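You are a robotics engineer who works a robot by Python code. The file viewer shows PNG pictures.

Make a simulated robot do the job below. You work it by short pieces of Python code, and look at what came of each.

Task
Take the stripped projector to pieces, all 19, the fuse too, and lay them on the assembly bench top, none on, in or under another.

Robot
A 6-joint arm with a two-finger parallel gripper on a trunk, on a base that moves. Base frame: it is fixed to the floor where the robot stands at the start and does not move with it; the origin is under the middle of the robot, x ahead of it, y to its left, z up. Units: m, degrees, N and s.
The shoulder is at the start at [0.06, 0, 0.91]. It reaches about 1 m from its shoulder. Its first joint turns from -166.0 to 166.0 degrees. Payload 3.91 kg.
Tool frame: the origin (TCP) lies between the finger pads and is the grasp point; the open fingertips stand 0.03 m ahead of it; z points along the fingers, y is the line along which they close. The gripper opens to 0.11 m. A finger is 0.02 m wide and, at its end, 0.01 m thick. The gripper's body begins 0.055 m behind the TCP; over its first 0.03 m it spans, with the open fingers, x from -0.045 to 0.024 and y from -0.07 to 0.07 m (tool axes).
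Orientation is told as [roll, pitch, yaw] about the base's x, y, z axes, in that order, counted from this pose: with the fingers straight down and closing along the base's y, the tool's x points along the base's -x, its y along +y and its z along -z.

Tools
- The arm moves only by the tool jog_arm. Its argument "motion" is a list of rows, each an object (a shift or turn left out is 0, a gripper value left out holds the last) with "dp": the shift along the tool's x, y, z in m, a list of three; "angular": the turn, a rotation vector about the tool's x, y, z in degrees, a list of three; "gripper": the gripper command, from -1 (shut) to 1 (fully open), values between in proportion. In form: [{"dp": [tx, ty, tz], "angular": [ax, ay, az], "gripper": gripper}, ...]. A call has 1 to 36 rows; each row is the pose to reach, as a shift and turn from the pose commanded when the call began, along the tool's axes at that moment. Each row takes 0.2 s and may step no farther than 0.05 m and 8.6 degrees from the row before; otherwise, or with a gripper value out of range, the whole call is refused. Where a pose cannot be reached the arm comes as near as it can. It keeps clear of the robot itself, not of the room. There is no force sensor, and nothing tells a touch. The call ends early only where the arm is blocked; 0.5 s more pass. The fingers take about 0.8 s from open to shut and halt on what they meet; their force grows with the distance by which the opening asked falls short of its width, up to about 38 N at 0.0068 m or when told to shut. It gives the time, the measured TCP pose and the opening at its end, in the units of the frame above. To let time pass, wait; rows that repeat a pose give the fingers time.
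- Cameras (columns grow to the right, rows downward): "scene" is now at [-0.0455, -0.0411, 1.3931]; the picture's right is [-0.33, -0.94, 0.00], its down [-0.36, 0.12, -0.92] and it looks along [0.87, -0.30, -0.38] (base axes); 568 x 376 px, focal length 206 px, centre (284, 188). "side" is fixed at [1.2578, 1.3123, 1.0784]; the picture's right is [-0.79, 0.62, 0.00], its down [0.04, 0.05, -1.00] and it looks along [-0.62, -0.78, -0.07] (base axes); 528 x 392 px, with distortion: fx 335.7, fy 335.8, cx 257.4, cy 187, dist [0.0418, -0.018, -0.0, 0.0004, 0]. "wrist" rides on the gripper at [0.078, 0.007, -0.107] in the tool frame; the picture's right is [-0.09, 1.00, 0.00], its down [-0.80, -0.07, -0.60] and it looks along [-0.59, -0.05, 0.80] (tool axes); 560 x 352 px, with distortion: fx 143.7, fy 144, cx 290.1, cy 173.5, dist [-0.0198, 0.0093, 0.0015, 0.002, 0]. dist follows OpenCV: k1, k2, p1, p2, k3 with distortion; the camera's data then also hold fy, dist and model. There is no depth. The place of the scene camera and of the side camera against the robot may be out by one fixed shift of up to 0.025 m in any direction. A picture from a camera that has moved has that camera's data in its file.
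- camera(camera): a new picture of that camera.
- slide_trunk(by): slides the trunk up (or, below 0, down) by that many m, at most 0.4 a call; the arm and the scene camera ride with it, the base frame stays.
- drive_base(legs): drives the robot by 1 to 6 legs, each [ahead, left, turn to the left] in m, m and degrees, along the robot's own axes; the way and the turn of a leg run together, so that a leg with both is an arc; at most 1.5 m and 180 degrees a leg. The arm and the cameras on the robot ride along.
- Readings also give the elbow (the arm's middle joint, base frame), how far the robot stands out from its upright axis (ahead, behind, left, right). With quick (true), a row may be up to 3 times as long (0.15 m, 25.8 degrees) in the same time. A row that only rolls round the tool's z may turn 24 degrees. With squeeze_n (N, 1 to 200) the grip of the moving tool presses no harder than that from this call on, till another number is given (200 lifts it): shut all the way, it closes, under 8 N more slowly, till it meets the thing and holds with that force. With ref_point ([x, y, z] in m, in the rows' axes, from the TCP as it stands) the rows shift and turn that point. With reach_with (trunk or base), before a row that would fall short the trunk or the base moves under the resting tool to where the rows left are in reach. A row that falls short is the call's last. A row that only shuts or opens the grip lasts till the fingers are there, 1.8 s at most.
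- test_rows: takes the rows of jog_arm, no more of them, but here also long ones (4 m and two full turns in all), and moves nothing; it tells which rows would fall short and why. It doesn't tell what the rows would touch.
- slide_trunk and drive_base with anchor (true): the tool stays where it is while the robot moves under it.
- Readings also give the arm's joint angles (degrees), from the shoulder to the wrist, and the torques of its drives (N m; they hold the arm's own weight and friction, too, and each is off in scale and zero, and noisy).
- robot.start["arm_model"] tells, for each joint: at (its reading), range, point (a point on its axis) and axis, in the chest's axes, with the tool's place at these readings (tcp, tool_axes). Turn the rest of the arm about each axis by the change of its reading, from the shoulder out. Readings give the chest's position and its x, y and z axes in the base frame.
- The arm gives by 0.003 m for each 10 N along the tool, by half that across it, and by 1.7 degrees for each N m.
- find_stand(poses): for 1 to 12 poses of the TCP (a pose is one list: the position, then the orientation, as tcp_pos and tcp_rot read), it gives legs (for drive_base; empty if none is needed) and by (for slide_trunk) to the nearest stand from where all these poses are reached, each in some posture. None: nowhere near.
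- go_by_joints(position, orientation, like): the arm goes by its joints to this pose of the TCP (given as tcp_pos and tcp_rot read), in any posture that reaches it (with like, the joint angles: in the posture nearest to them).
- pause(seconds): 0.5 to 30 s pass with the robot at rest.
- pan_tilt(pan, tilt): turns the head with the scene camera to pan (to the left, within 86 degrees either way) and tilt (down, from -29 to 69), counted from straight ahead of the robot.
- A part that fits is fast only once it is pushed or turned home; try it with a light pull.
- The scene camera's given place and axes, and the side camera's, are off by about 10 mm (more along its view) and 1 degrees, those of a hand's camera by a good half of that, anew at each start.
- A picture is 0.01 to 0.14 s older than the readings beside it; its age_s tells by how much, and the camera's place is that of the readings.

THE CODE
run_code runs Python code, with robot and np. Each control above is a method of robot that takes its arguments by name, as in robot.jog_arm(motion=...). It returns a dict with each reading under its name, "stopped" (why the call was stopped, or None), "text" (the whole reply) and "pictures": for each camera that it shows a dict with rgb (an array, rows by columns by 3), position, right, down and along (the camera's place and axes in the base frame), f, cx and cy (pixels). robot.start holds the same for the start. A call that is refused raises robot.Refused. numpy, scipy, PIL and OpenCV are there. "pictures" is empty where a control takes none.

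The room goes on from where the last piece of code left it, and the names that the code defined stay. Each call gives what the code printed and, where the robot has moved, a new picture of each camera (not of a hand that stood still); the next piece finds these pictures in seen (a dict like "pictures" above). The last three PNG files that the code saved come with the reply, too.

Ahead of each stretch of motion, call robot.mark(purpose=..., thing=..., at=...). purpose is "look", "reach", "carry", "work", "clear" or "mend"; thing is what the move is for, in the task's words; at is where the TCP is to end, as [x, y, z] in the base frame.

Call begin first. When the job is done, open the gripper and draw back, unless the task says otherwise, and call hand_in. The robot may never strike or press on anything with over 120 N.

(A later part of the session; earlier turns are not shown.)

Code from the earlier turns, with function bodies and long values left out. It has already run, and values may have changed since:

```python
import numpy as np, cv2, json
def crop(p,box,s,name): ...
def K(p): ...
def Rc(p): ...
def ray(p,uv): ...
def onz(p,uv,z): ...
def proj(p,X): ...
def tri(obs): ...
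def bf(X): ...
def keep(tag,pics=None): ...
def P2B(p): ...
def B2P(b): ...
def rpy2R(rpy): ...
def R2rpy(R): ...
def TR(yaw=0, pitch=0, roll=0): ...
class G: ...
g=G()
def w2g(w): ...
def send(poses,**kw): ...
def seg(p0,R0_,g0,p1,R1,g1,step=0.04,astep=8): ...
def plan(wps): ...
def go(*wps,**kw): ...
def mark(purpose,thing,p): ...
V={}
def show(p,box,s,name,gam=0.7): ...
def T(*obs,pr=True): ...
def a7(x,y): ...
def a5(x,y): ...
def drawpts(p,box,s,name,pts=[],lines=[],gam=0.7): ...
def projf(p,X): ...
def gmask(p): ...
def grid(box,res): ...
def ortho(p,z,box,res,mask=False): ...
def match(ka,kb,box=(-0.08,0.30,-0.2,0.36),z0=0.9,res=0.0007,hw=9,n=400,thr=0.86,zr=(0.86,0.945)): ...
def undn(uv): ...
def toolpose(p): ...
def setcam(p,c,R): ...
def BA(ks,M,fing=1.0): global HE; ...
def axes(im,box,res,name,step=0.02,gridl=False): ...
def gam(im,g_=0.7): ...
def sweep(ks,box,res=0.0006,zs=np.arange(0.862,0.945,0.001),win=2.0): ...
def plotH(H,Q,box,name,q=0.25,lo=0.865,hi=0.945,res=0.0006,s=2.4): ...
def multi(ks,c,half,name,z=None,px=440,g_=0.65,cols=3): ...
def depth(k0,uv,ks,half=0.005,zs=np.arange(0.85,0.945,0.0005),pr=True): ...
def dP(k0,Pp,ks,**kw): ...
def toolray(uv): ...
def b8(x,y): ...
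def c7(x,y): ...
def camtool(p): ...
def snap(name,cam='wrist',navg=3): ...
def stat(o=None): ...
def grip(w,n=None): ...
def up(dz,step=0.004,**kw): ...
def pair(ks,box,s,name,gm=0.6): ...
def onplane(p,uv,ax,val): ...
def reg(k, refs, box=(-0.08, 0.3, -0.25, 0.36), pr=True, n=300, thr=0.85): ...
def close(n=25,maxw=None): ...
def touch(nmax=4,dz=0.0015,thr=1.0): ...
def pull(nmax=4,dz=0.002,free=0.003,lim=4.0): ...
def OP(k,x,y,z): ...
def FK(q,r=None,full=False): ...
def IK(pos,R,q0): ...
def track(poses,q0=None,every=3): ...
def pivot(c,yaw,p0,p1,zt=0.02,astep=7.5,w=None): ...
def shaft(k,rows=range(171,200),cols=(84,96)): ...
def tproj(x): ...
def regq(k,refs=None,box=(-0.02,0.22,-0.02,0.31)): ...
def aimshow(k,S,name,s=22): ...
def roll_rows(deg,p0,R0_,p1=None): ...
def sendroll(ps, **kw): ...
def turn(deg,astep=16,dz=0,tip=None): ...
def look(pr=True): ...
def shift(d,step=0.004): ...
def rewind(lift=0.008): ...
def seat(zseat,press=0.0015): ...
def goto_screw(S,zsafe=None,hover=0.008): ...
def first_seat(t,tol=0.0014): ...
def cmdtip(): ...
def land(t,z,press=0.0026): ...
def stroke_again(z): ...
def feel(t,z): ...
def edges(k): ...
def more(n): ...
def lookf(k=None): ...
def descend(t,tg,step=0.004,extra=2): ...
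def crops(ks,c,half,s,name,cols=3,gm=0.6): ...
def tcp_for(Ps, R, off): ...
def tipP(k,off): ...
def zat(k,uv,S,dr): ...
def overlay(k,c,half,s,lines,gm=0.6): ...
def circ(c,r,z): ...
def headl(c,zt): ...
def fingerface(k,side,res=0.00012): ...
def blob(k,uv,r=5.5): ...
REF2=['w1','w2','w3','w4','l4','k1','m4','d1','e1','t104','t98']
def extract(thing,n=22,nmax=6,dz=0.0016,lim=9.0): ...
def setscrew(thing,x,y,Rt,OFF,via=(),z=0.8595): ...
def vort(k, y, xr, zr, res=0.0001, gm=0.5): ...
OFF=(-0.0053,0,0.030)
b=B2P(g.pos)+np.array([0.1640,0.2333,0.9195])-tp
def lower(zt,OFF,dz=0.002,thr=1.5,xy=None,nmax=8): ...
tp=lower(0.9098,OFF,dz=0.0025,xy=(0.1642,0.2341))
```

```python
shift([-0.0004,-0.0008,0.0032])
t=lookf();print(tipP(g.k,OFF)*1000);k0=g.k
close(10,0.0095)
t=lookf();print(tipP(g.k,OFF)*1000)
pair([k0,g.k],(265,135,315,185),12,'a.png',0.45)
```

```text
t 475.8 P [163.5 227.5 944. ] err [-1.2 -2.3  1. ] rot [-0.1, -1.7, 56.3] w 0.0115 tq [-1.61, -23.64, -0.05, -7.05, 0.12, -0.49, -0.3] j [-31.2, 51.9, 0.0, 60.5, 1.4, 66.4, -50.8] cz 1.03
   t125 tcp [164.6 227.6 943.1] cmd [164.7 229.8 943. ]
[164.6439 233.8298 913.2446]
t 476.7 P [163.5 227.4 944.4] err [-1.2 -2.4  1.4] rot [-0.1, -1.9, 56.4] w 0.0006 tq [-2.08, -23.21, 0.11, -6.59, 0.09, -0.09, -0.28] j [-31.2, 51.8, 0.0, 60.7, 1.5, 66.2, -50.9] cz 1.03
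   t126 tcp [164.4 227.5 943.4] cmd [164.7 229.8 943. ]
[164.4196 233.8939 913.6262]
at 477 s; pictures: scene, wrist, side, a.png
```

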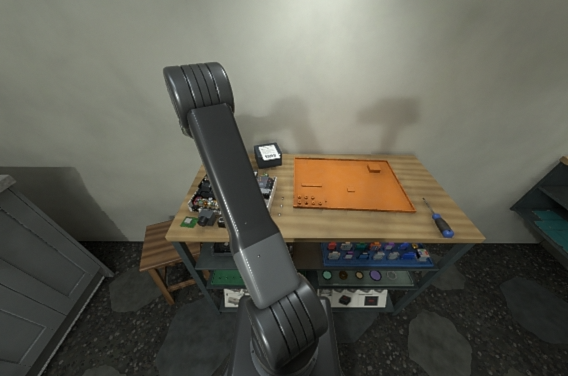

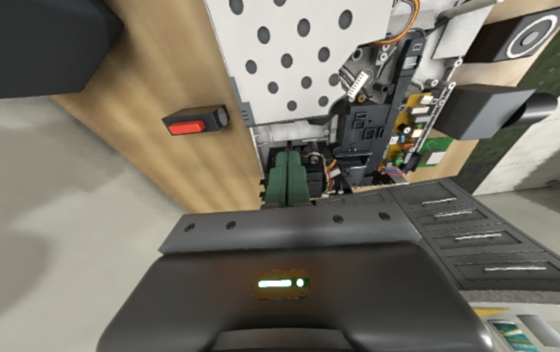

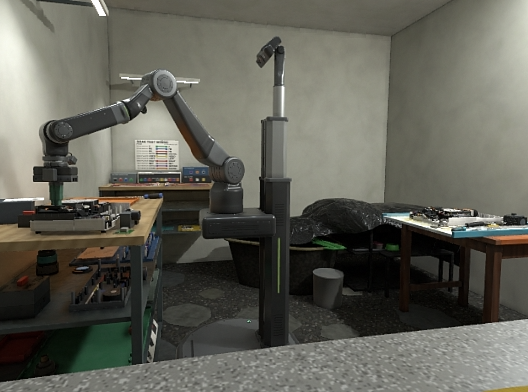

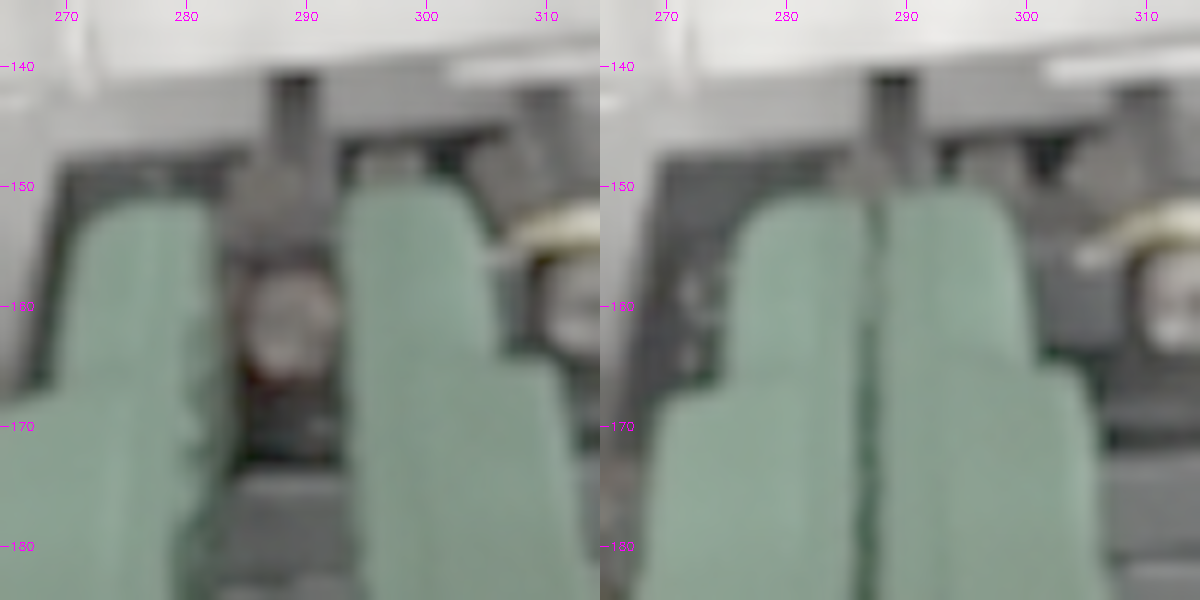

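```python
mark('clear','rear screw',(0.155,0.222,1.0))
go({'p':B2P(g.pos)+[0,-0.002,0.008],'step':0.008},{'p':B2P(g.pos)+[-0.004,-0.006,0.05],'w':0.03,'step':0.02},squeeze_n=200)
snap('f1',navg=4);print(reg('f1',REF2,box=(-0.02,0.22,-0.02,0.31),n=150))
multi(['w2','w3','l4','e63','f1','t112'],(0.085,0.215,0.893),(0.085,0.085),'a.png',g_=0.5)
multi(['l4'],(0.10,0.22,0.895),(0.11,0.09),'b.png',g_=0.45,px=900,cols=1)
crops(['f1'],(0.11,0.24,0.90),70,8,'c.png',cols=1,gm=0.45)
```

```text
t 478.2 P [157.1 220.7 993.6] err [-3.6 -3.1  0.6] rot [0.0, -1.9, 56.3] w 0.0298 tq [-0.45, -24.95, 0.07, -7.9, -0.77, 0.08, -0.28] j [-30.9, 47.5, 0.0, 59.9, 1.7, 71.3, -51.1] cz 1.03
f1 shift [ 1.36 -0.66  0.02] [ 0.07 -0.05 -0.06] n 251 med 0.129 tcp [158.8 220.2 993.7]
[0.1588 0.2202 0.9937]
at 478 s; pictures: scene, wrist, side, a.png, b.png, c.png
```

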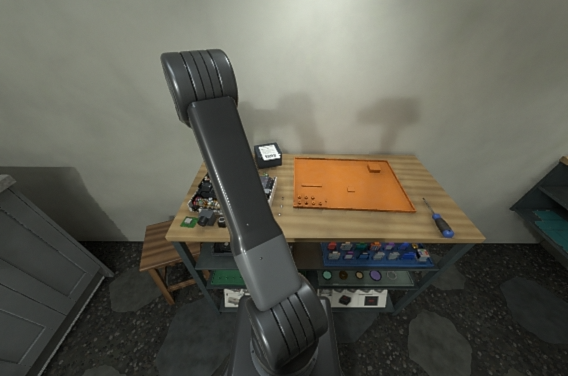

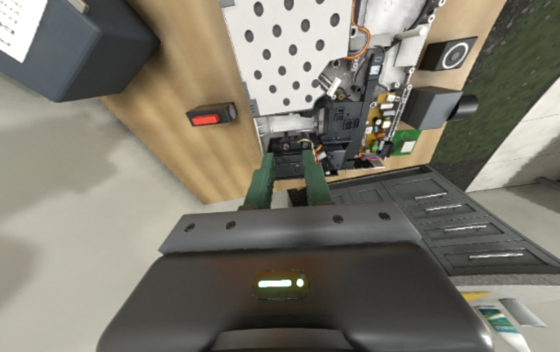

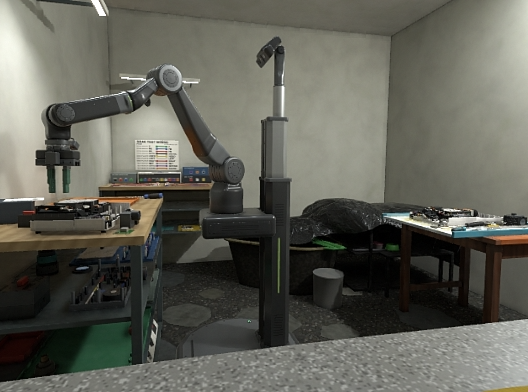

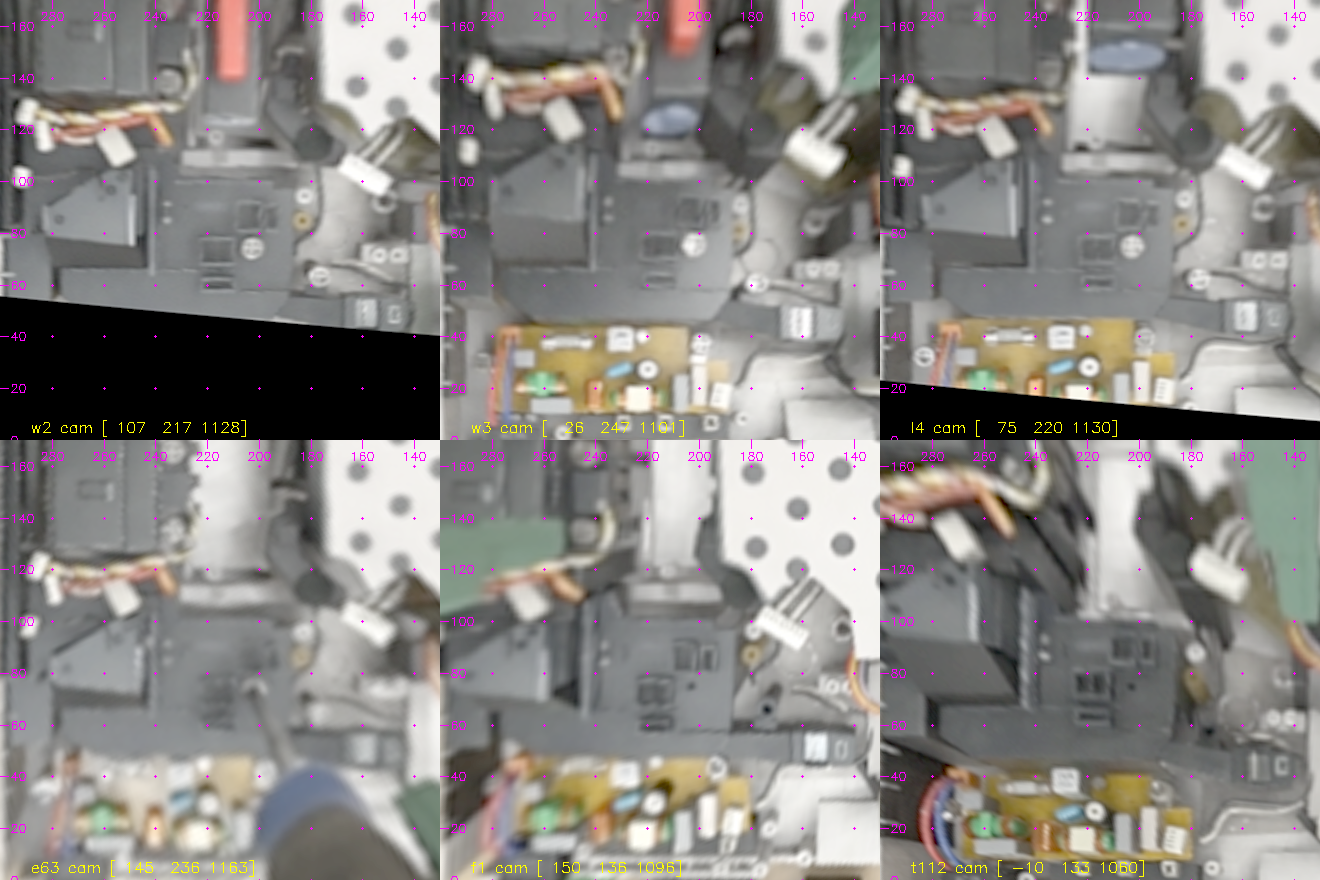

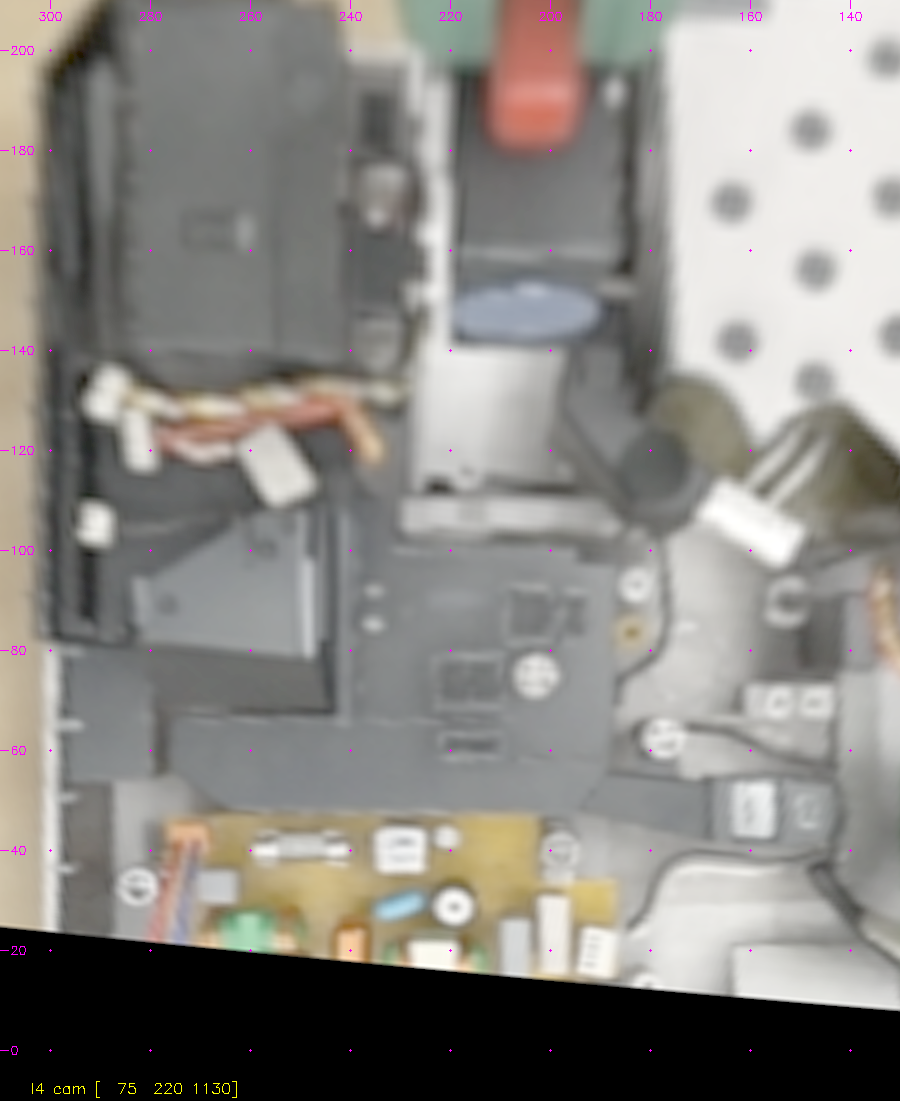

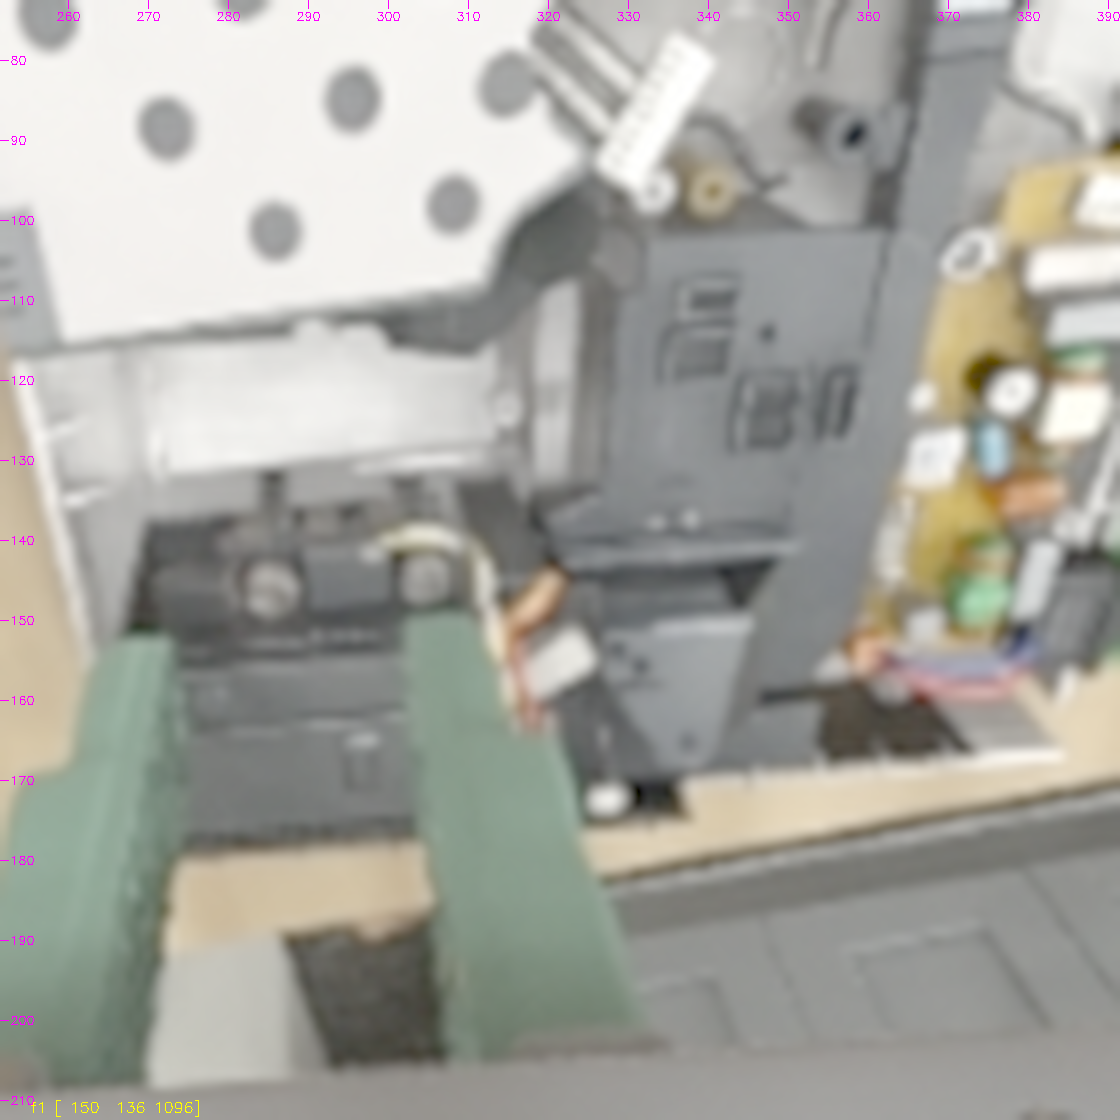

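```python
ks=['w3','l4','e63','f1','t117','w2b','t112']
for Pp in [(108,215,893),(104,205,893),(112,225,893),(112,195,893),(113,217,880),(100,215,893),(85,236,893),(75,215,893),(86,200,893),(49,215,893),(42,221,885),(40,230,890),(92,248,915),(80,270,915),(104,290,925),(116,254,925),(120,236,920),(105,160,925),(117,178,920),(66,290,893),(92,183,885)]:
    print(Pp,end=' ');dP('w2' if Pp[0]>58 else 'w3',Pp,[k for k in ks if not(k=='w3' and Pp[0]<=58) and k!='w2b'],half=0.004)
for z in (0.875,0.885):
    multi(['w2','e63','t21','f1','t117','w3'],(0.105,0.21,z),0.03,'a.png' if z<0.88 else 'b.png',g_=0.5)
```

```text
(108, 215, 893) [108.  214.9 881.5] ncc [0.91 0.91 0.94 0.92 0.93 0.25] each [881.  882.  882.5 880.  880.  873.5]
(104, 205, 893) [103.9 204.5 884. ] ncc [0.84 0.86 0.93 0.96 0.96 0.89] each [880.5 884.  885.5 885.5 883.  885. ]
(112, 225, 893) [112.2 225.4 882. ] ncc [0.89 0.95 0.91 0.91 0.89 0.17] each [879.5 882.  875.5 880.  879.5 939. ]
(112, 195, 893) [112.2 194.  882. ] ncc [0.66 0.91 0.84 0.35 0.29 0.56] each [881.  879.  867.5 942.  926.5 881. ]
(113, 217, 880) [113.  217.  881.5] ncc [ 0.74  0.94  0.9   0.86  0.85 -0.41] each [880.5 880.5 880.  881.5 880.5 939. ]
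(100, 215, 893) [ 99.2 214.7 868. ] ncc [-0.33  0.28  0.58  0.58  0.64 -0.08] each [885.  863.  868.5 867.5 872.  938. ]
(85, 236, 893) [ 85.2 235.8 895.5] ncc [0.87 0.94 0.93 0.84 0.87 0.79] each [896.  895.5 895.  894.5 894.5 895.5]
(75, 215, 893) [ 75.8 215.1 898.5] ncc [0.85 0.91 0.78 0.78 0.77 0.78] each [899.  900.  900.5 897.  897.5 898.5]
(86, 200, 893) [ 86.5 200.4 898.5] ncc [0.57 0.64 0.58 0.57 0.69 0.75] each [857.  900.5 905.5 866.5 898.  898.5]
(49, 215, 893) [ 44.6 221.1 933. ] ncc [ 0.42  0.66 -0.25  0.57 -0.19] each [937.  932.5 870.  874.  892. ]
(42, 221, 885) [ 42.1 220.8 883.5] ncc [0.81 0.91 0.87 0.69 0.84] each [883.5 882.  883.5 872.  882.5]
(40, 230, 890) [ 40. 230. 890.] ncc [0.94 0.75 0.88 0.86 0.87] each [890.  889.  890.  890.  890.5]
(92, 248, 915) [ 92.1 247.9 916. ] ncc [0.77 0.89 0.86 0.95 0.84 0.84] each [919.  920.  919.5 916.  915.5 915.5]
(80, 270, 915) [ 80. 270. 915.] ncc [0.88 0.99 0.96 0.95 0.88 0.97] each [914.  914.  919.5 916.  916.5 914.5]
(104, 290, 925) [103.8 294.3 913. ] ncc [0.92 0.98 0.9  0.79 0.84 0.83] each [904.5 902.  906.5 913.5 930.5 913.5]
(116, 254, 925) [116.4 255.5 916.5] ncc [0.91 0.98 0.9  0.96 0.88 0.92] each [915.  917.  921.5 916.  916.5 916.5]
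(120, 236, 920) [119.9 235.9 921. ] ncc [0.82 0.88 0.94 0.81 0.83 0.81] each [920.5 922.  921.5 921.5 921.  917. ]
(105, 160, 925) [104.9 157.3 915.5] ncc [0.93 0.95 0.93 0.85 0.85 0.92] each [916. 916. 913. 916. 916. 915.]
(117, 178, 920) [117.5 175.8 908.5] ncc [0.9  0.91 0.98 0.98 0.97 0.16] each [907.5 912.  907.5 908.5 909.5 878.5]
(66, 290, 893) [ 67.  288.3 898.5] ncc [0.79 0.86 0.85 0.8  0.63 0.76] each [900.  899.5 898.5 898.5 852.5 898.5]
(92, 183, 885) [ 91.9 182.7 883. ] ncc [0.93 0.97 0.94 0.95 0.93 0.96] each [884.  883.5 880.5 883.  883.  883. ]
at 478 s; pictures: a.png, b.png
```

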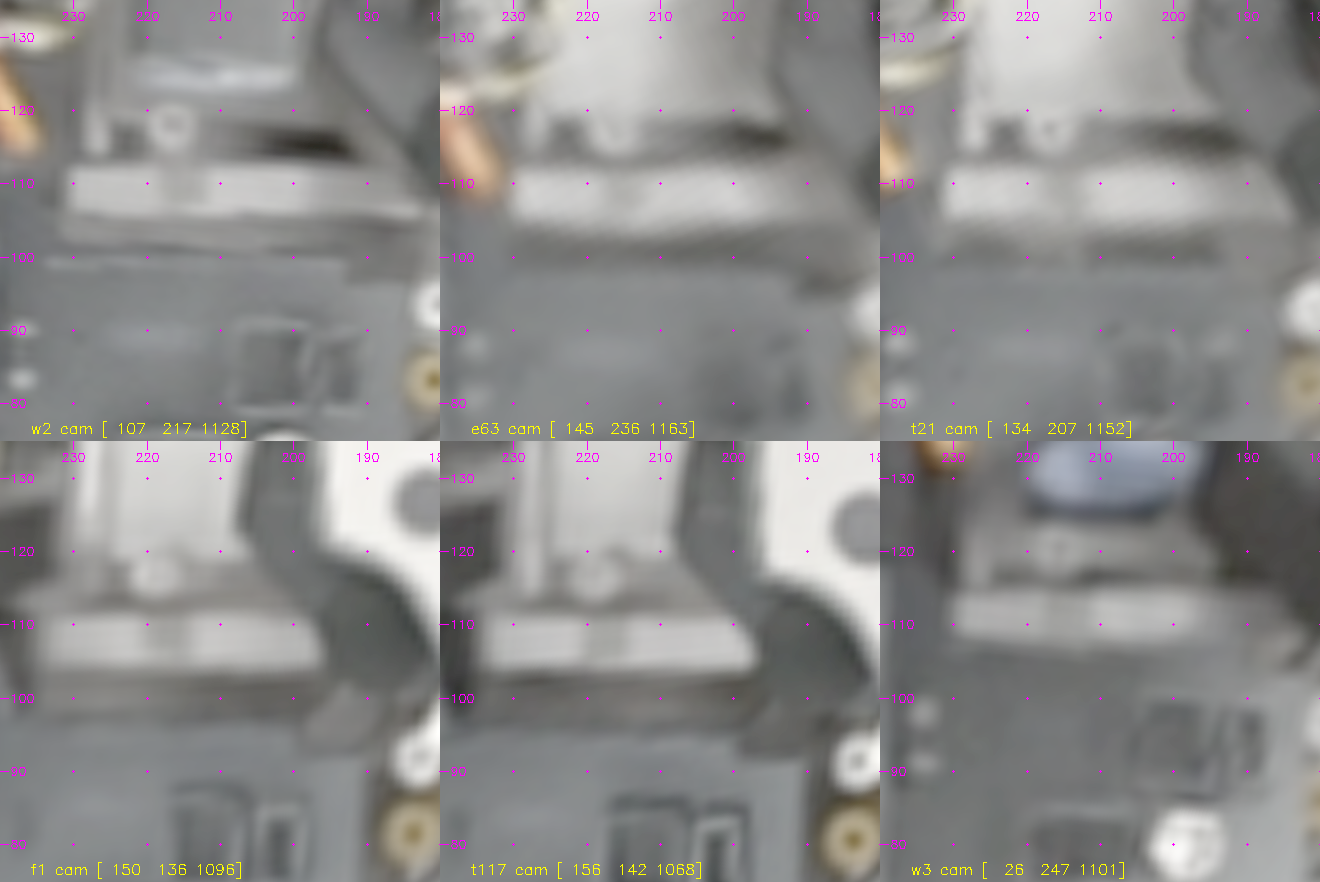

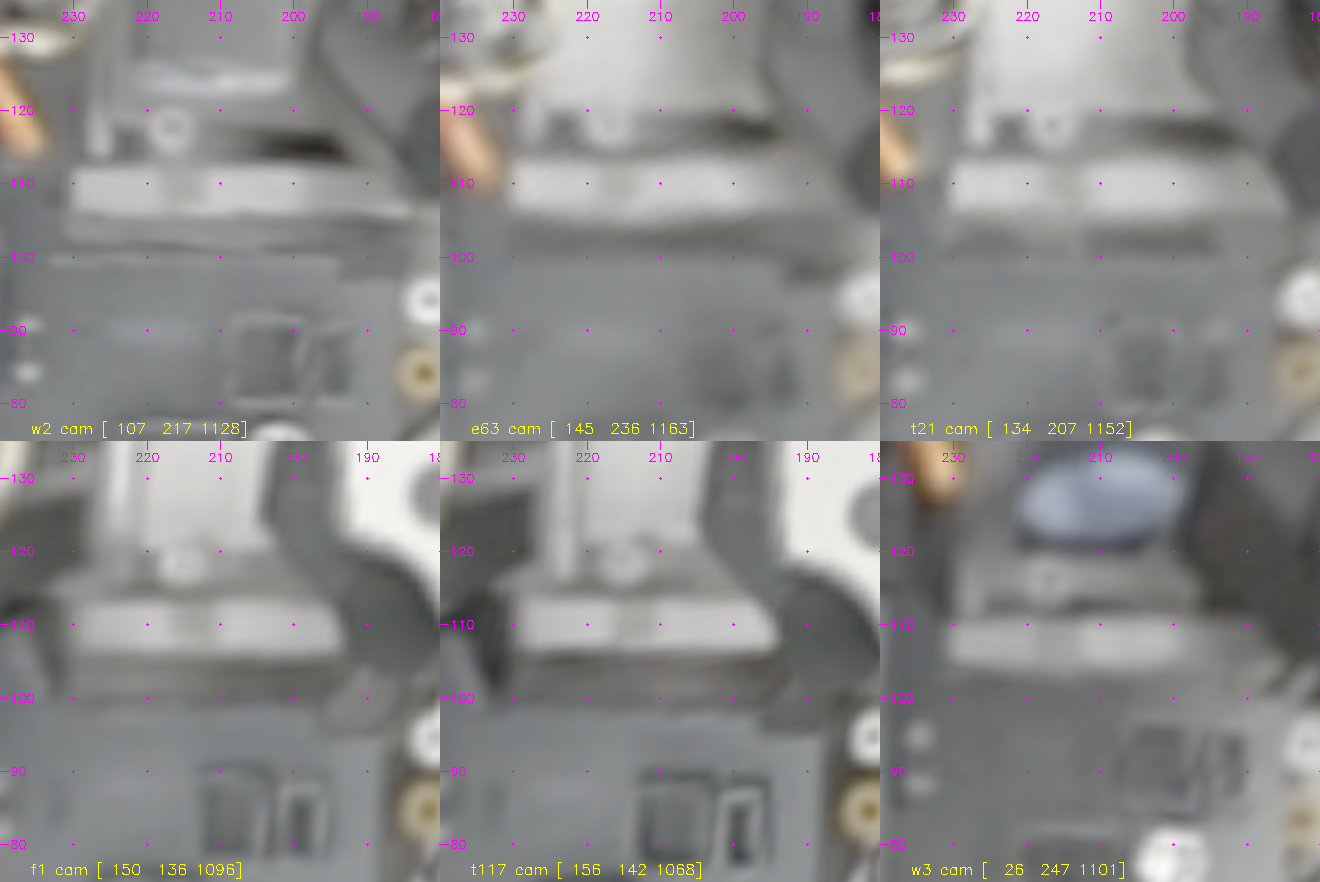

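```python
Rt=TR(90);tg=np.array([0.0743,0.211,0.916])
mark('reach','duct',tg)
go({'p':tg+[0.02,0.002,0.062],'R':Rt,'w':0.060},{'p':tg+[0.0015,0.0022,0.035],'step':0.02},{'p':tg+[0.0015,0.0022,0.02],'step':0.012})
t=lookf()
crops([g.k],(0.075,0.211,0.893),60,8,'a.png',cols=1,gm=0.5)
multi([g.k,'w3','l4'],(0.075,0.211,0.892),0.045,'b.png',g_=0.5)
```

```text
t 479.8 P [ 74.9 210.7 934.9] err [-0.9 -2.5 -1.1] rot [-0.1, -0.2, 56.3] w 0.0599 tq [-0.94, -22.33, 0.1, -6.02, -0.72, -0.09, -0.2] j [-36.3, 44.0, 0.0, 78.1, 0.1, 57.8, -45.2] cz 1.03
   t127 tcp [ 75.  210.6 934.7] cmd [ 75.8 213.2 936. ]
at 480 s; pictures: scene, wrist, side, a.png, b.png
```

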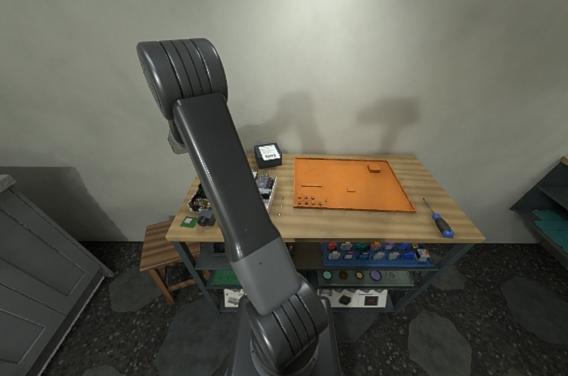

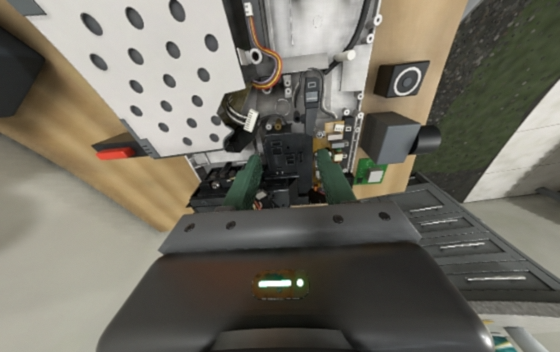

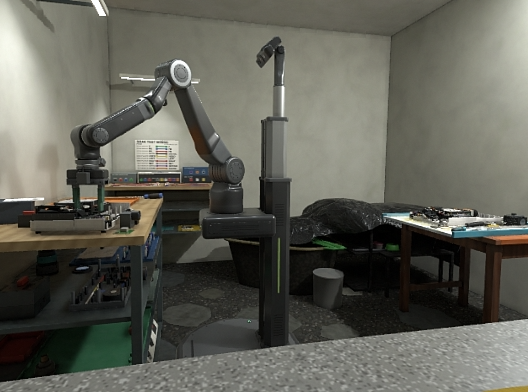

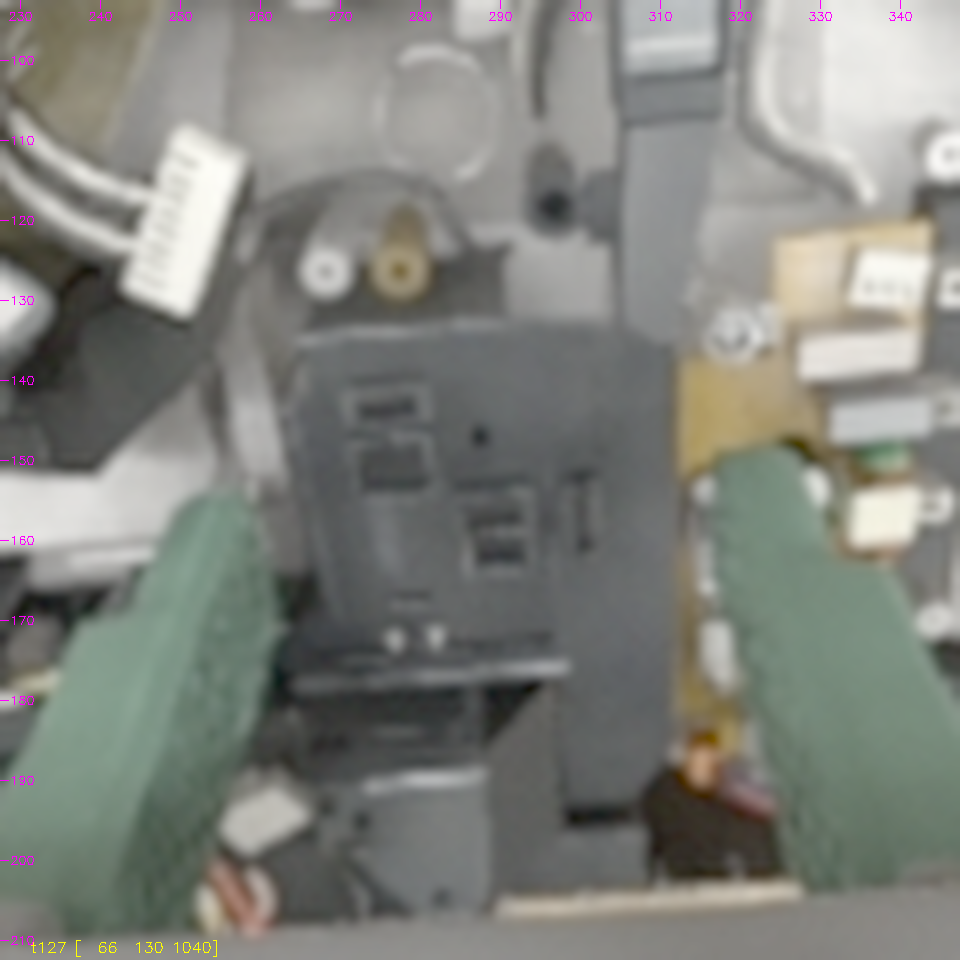

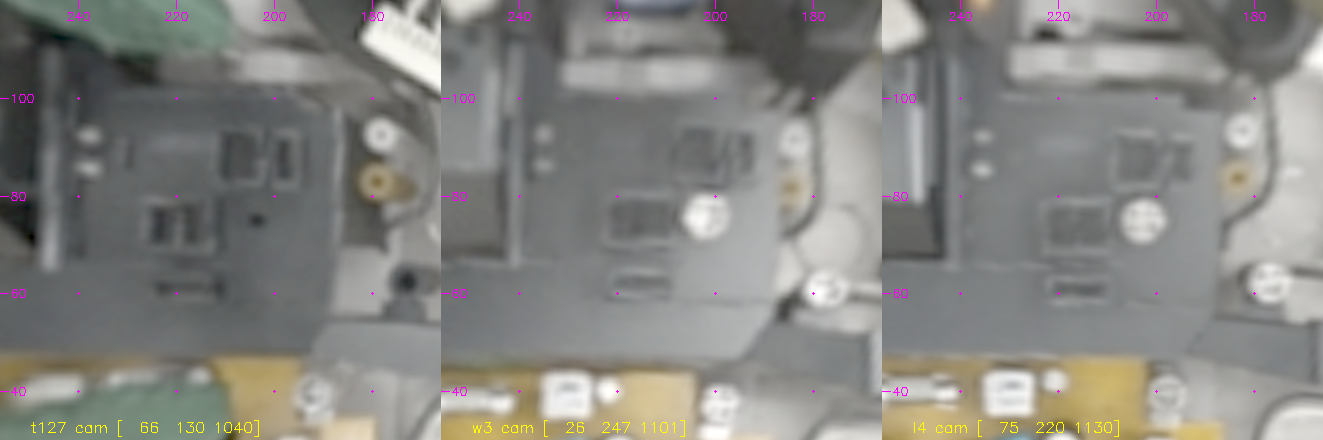

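```python
b=B2P(g.pos)+np.array([0.0738,0.211,0.9172])-t
go({'p':b+[0,0,0.008],'step':0.006},{'p':b,'step':0.004})
t=lookf();k0=g.k
def tug(thing,nmax=5,dz=0.002,free=0.003,lim=8.0):
    mark('work',thing,B2P(g.pos)+[0,0,0.012])
    z0=g.r['tcp_pos'][2];q0=g.r['joint torques'][1]
    for i in range(nmax):
        up(dz)
        if g.r['tcp_pos'][2]-z0>free and q0-g.r['joint torques'][1]<3: return True
        if q0-g.r['joint torques'][1]>lim: print('holds');return False
    return False
if g.r['joint torques'][3]<-5.0:
    close(25,0.056)
    print(tug('duct'))
t=lookf()
pair([k0,g.k],(220,80,360,210),5,'a.png',0.5)
```

```text
t 480.7 P [ 71.9 211.9 922.6] err [-2.6 -1.7  4.1] rot [-0.2, -0.2, 56.3] w 0.0593 tq [-0.41, -17.35, 0.11, -4.55, -0.52, -0.5, -0.24] j [-36.4, 45.0, 0.0, 78.7, 0.0, 56.0, -45.0] cz 1.0305
   t128 tcp [ 73.3 211.2 922.3] cmd [ 74.6 213.6 918.5]
   t129 tcp [ 73.3 211.2 922.3] cmd [ 74.6 213.6 918.5]
at 481 s; pictures: scene, wrist, side, a.png
```

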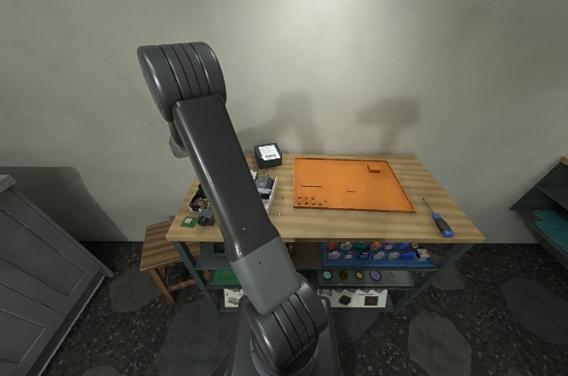

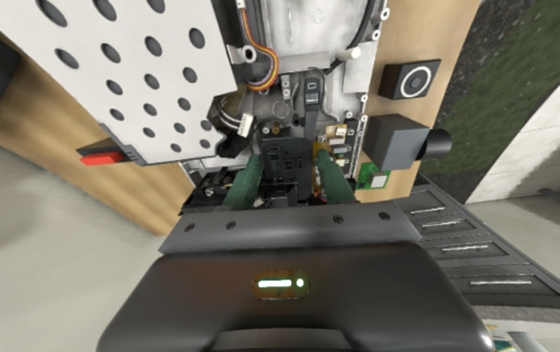

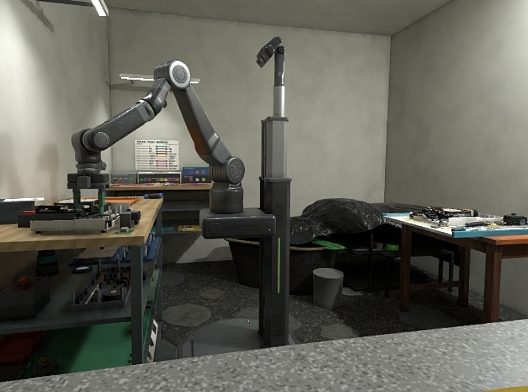

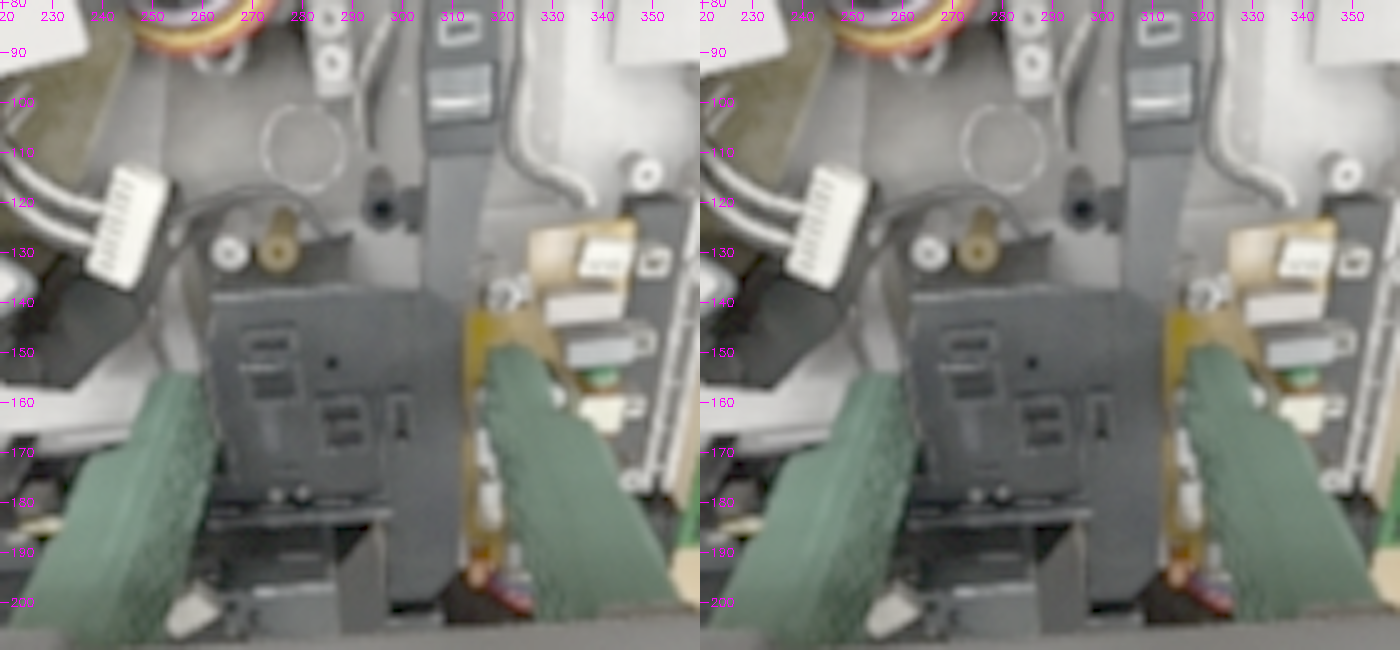

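```python
up(0.0055,step=0.006)
t=lookf()
for Pp in [(28,219,890),(42,221,884),(29,230,885),(38,196,882),(29,199,888),(26,190,888),(20,222,890)]:
    print(Pp,end=' ');dP('w3',Pp,['l4','f1','t117','t112','t115','d1','w1'],half=0.004)
multi(['w3','t112','f1','t127','t128','l4'],(0.040,0.212,0.890),0.025,'b.png',g_=0.6)
multi(['w2','e63','f1','t127','t128','t117'],(0.105,0.205,0.894),0.025,'c.png',g_=0.4)
```

```text
t 481.5 P [ 72.8 212.8 924.1] err [-1.7 -0.8  0.1] rot [-0.1, 0.0, 56.3] w 0.0598 tq [-0.43, -22.75, -0.13, -6.42, -0.65, 0.09, -0.27] j [-36.4, 44.9, 0.0, 78.5, 0.1, 56.5, -45.1] cz 1.0306
   t130 tcp [ 74.4 211.1 923.7] cmd [ 74.6 213.6 924. ]
(28, 219, 890) [ 28.  218.9 889. ] ncc [0.96 0.89 0.9  0.94 0.95 0.98 0.93] each [889.  889.  889.  889.  889.  889.  888.5]
(42, 221, 884) [ 42.  220.9 883.5] ncc [0.81 0.86 0.68 0.83 0.74 0.91 0.96] each [884.  883.5 871.5 883.  899.5 883.  884. ]
(29, 230, 885) [ 29.  230.3 888.5] ncc [0.97 0.86 0.84 0.92 0.94 0.95 0.95] each [888.  889.  888.5 888.  888.  888.  888. ]
(38, 196, 882) [ 38.1 195.7 880.5] ncc [0.76 0.55 0.48 0.36 0.35 0.81 0.85] each [881.5 860.5 866.5 898.5 899.5 882.  879. ]
(29, 199, 888) [ 29.  199.2 889. ] ncc [0.49 0.4  0.4  0.32 0.28 0.46 0.58] each [932.5 904.5 903.5 902.  900.  883.5 936. ]
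(26, 190, 888) [ 26.  187.3 878. ] ncc [0.75 0.8  0.77 0.22 0.39 0.2  0.68] each [873.5 878.5 878.  911.5 869.  884.5 875.5]
(20, 222, 890) [ 20.  222.1 890.5] ncc [0.97 0.98 0.97 0.96 0.96 0.98 0.98] each [891.  890.  890.5 891.  891.  890.5 890. ]
at 482 s; pictures: scene, wrist, side, b.png, c.png
```

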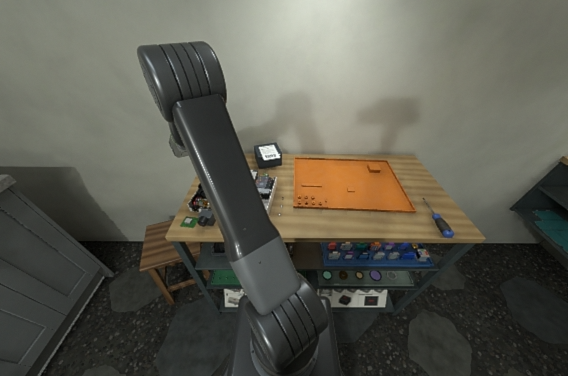

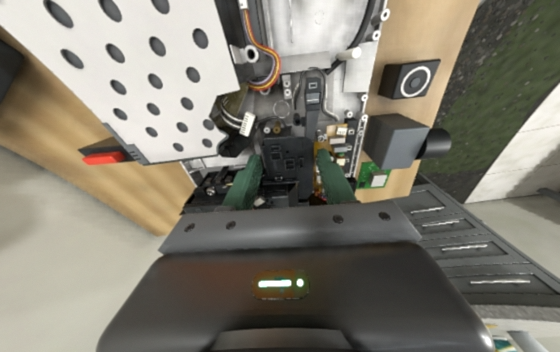

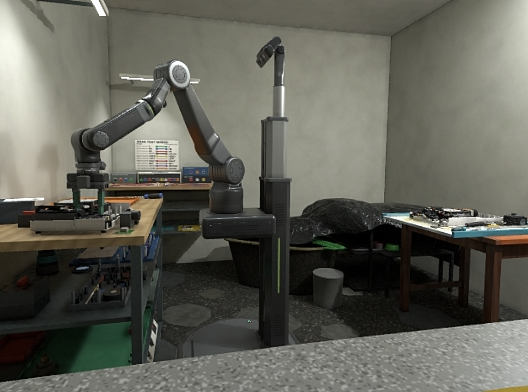

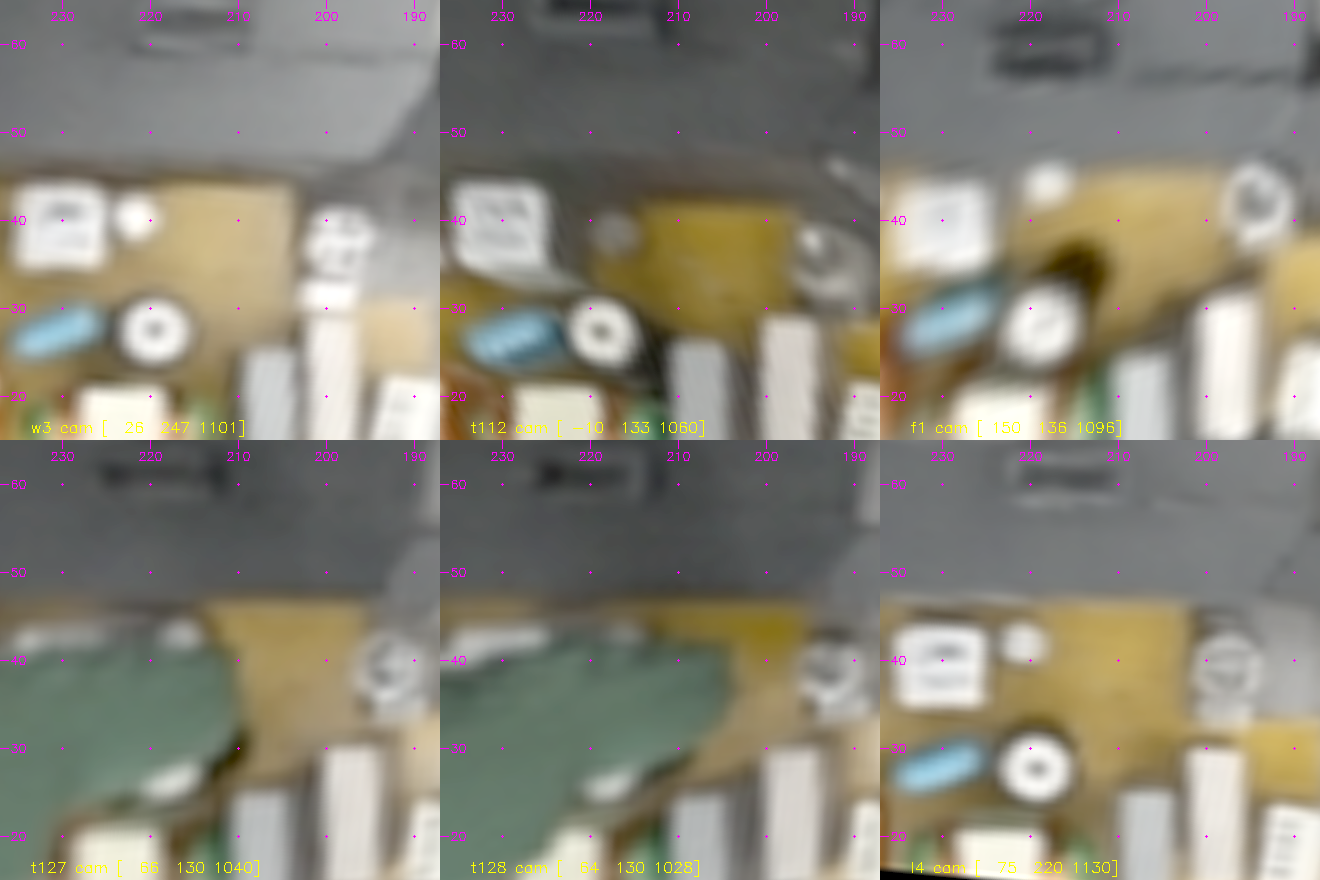

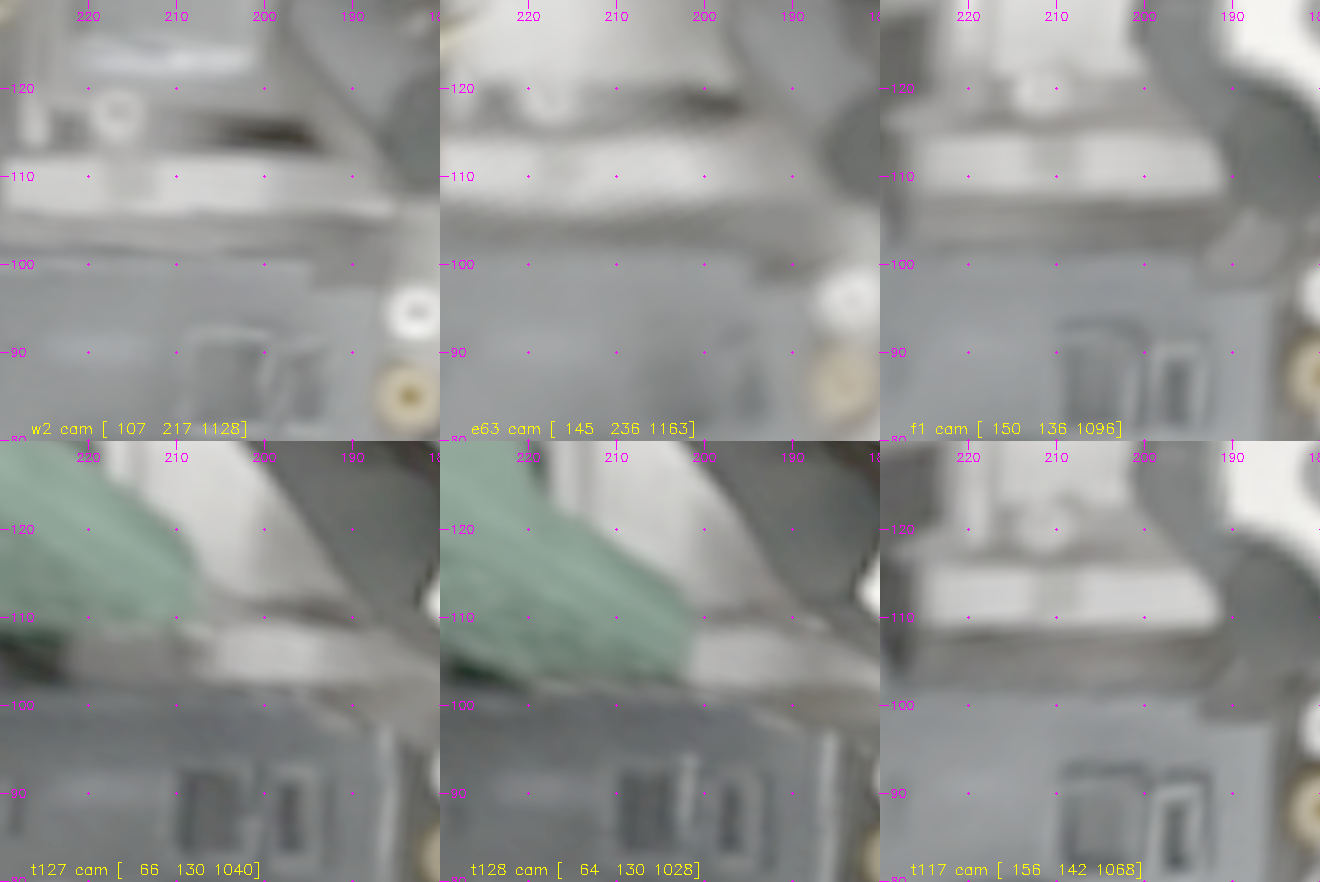

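```python
OFF=(0,0,0.030)
shift([0.0015,-0.0003,0.0])
t=lookf()
tp=lower(0.8875,OFF,dz=0.0025,xy=(0.0755,0.2107),thr=1.0)
crops([g.k],(0.075,0.211,0.893),60,8,'a.png',cols=1,gm=0.5)
```

```text
t 481.9 P [ 74.8 212.1 924.6] err [-1.3 -1.1  0.6] rot [-0.1, 0.0, 56.3] w 0.0598 tq [-0.26, -22.32, 0.26, -6.38, -0.68, 0.05, -0.3] j [-36.3, 45.0, 0.0, 78.3, 0.1, 56.6, -45.2] cz 1.0306
   t131 tcp [ 75.6 211.3 923.8] cmd [ 76.1 213.3 924. ]
t 482.4 P [ 74.9 212.1 923.2] err [-1.2 -0.8  1.7] rot [-0.1, -0.2, 56.4] w 0.0596 tq [0.21, -20.8, -0.29, -4.97, -0.7, 0.16, -0.24] j [-36.2, 45.1, 0.0, 78.5, 0.1, 56.2, -45.3] cz 1.0307
   t132 tcp [ 75.6 210.9 922.6] cmd [ 76.  212.8 921.5]
   tip [ 75.6 211.  892.6]
at 482 s; pictures: scene, wrist, side, a.png
```

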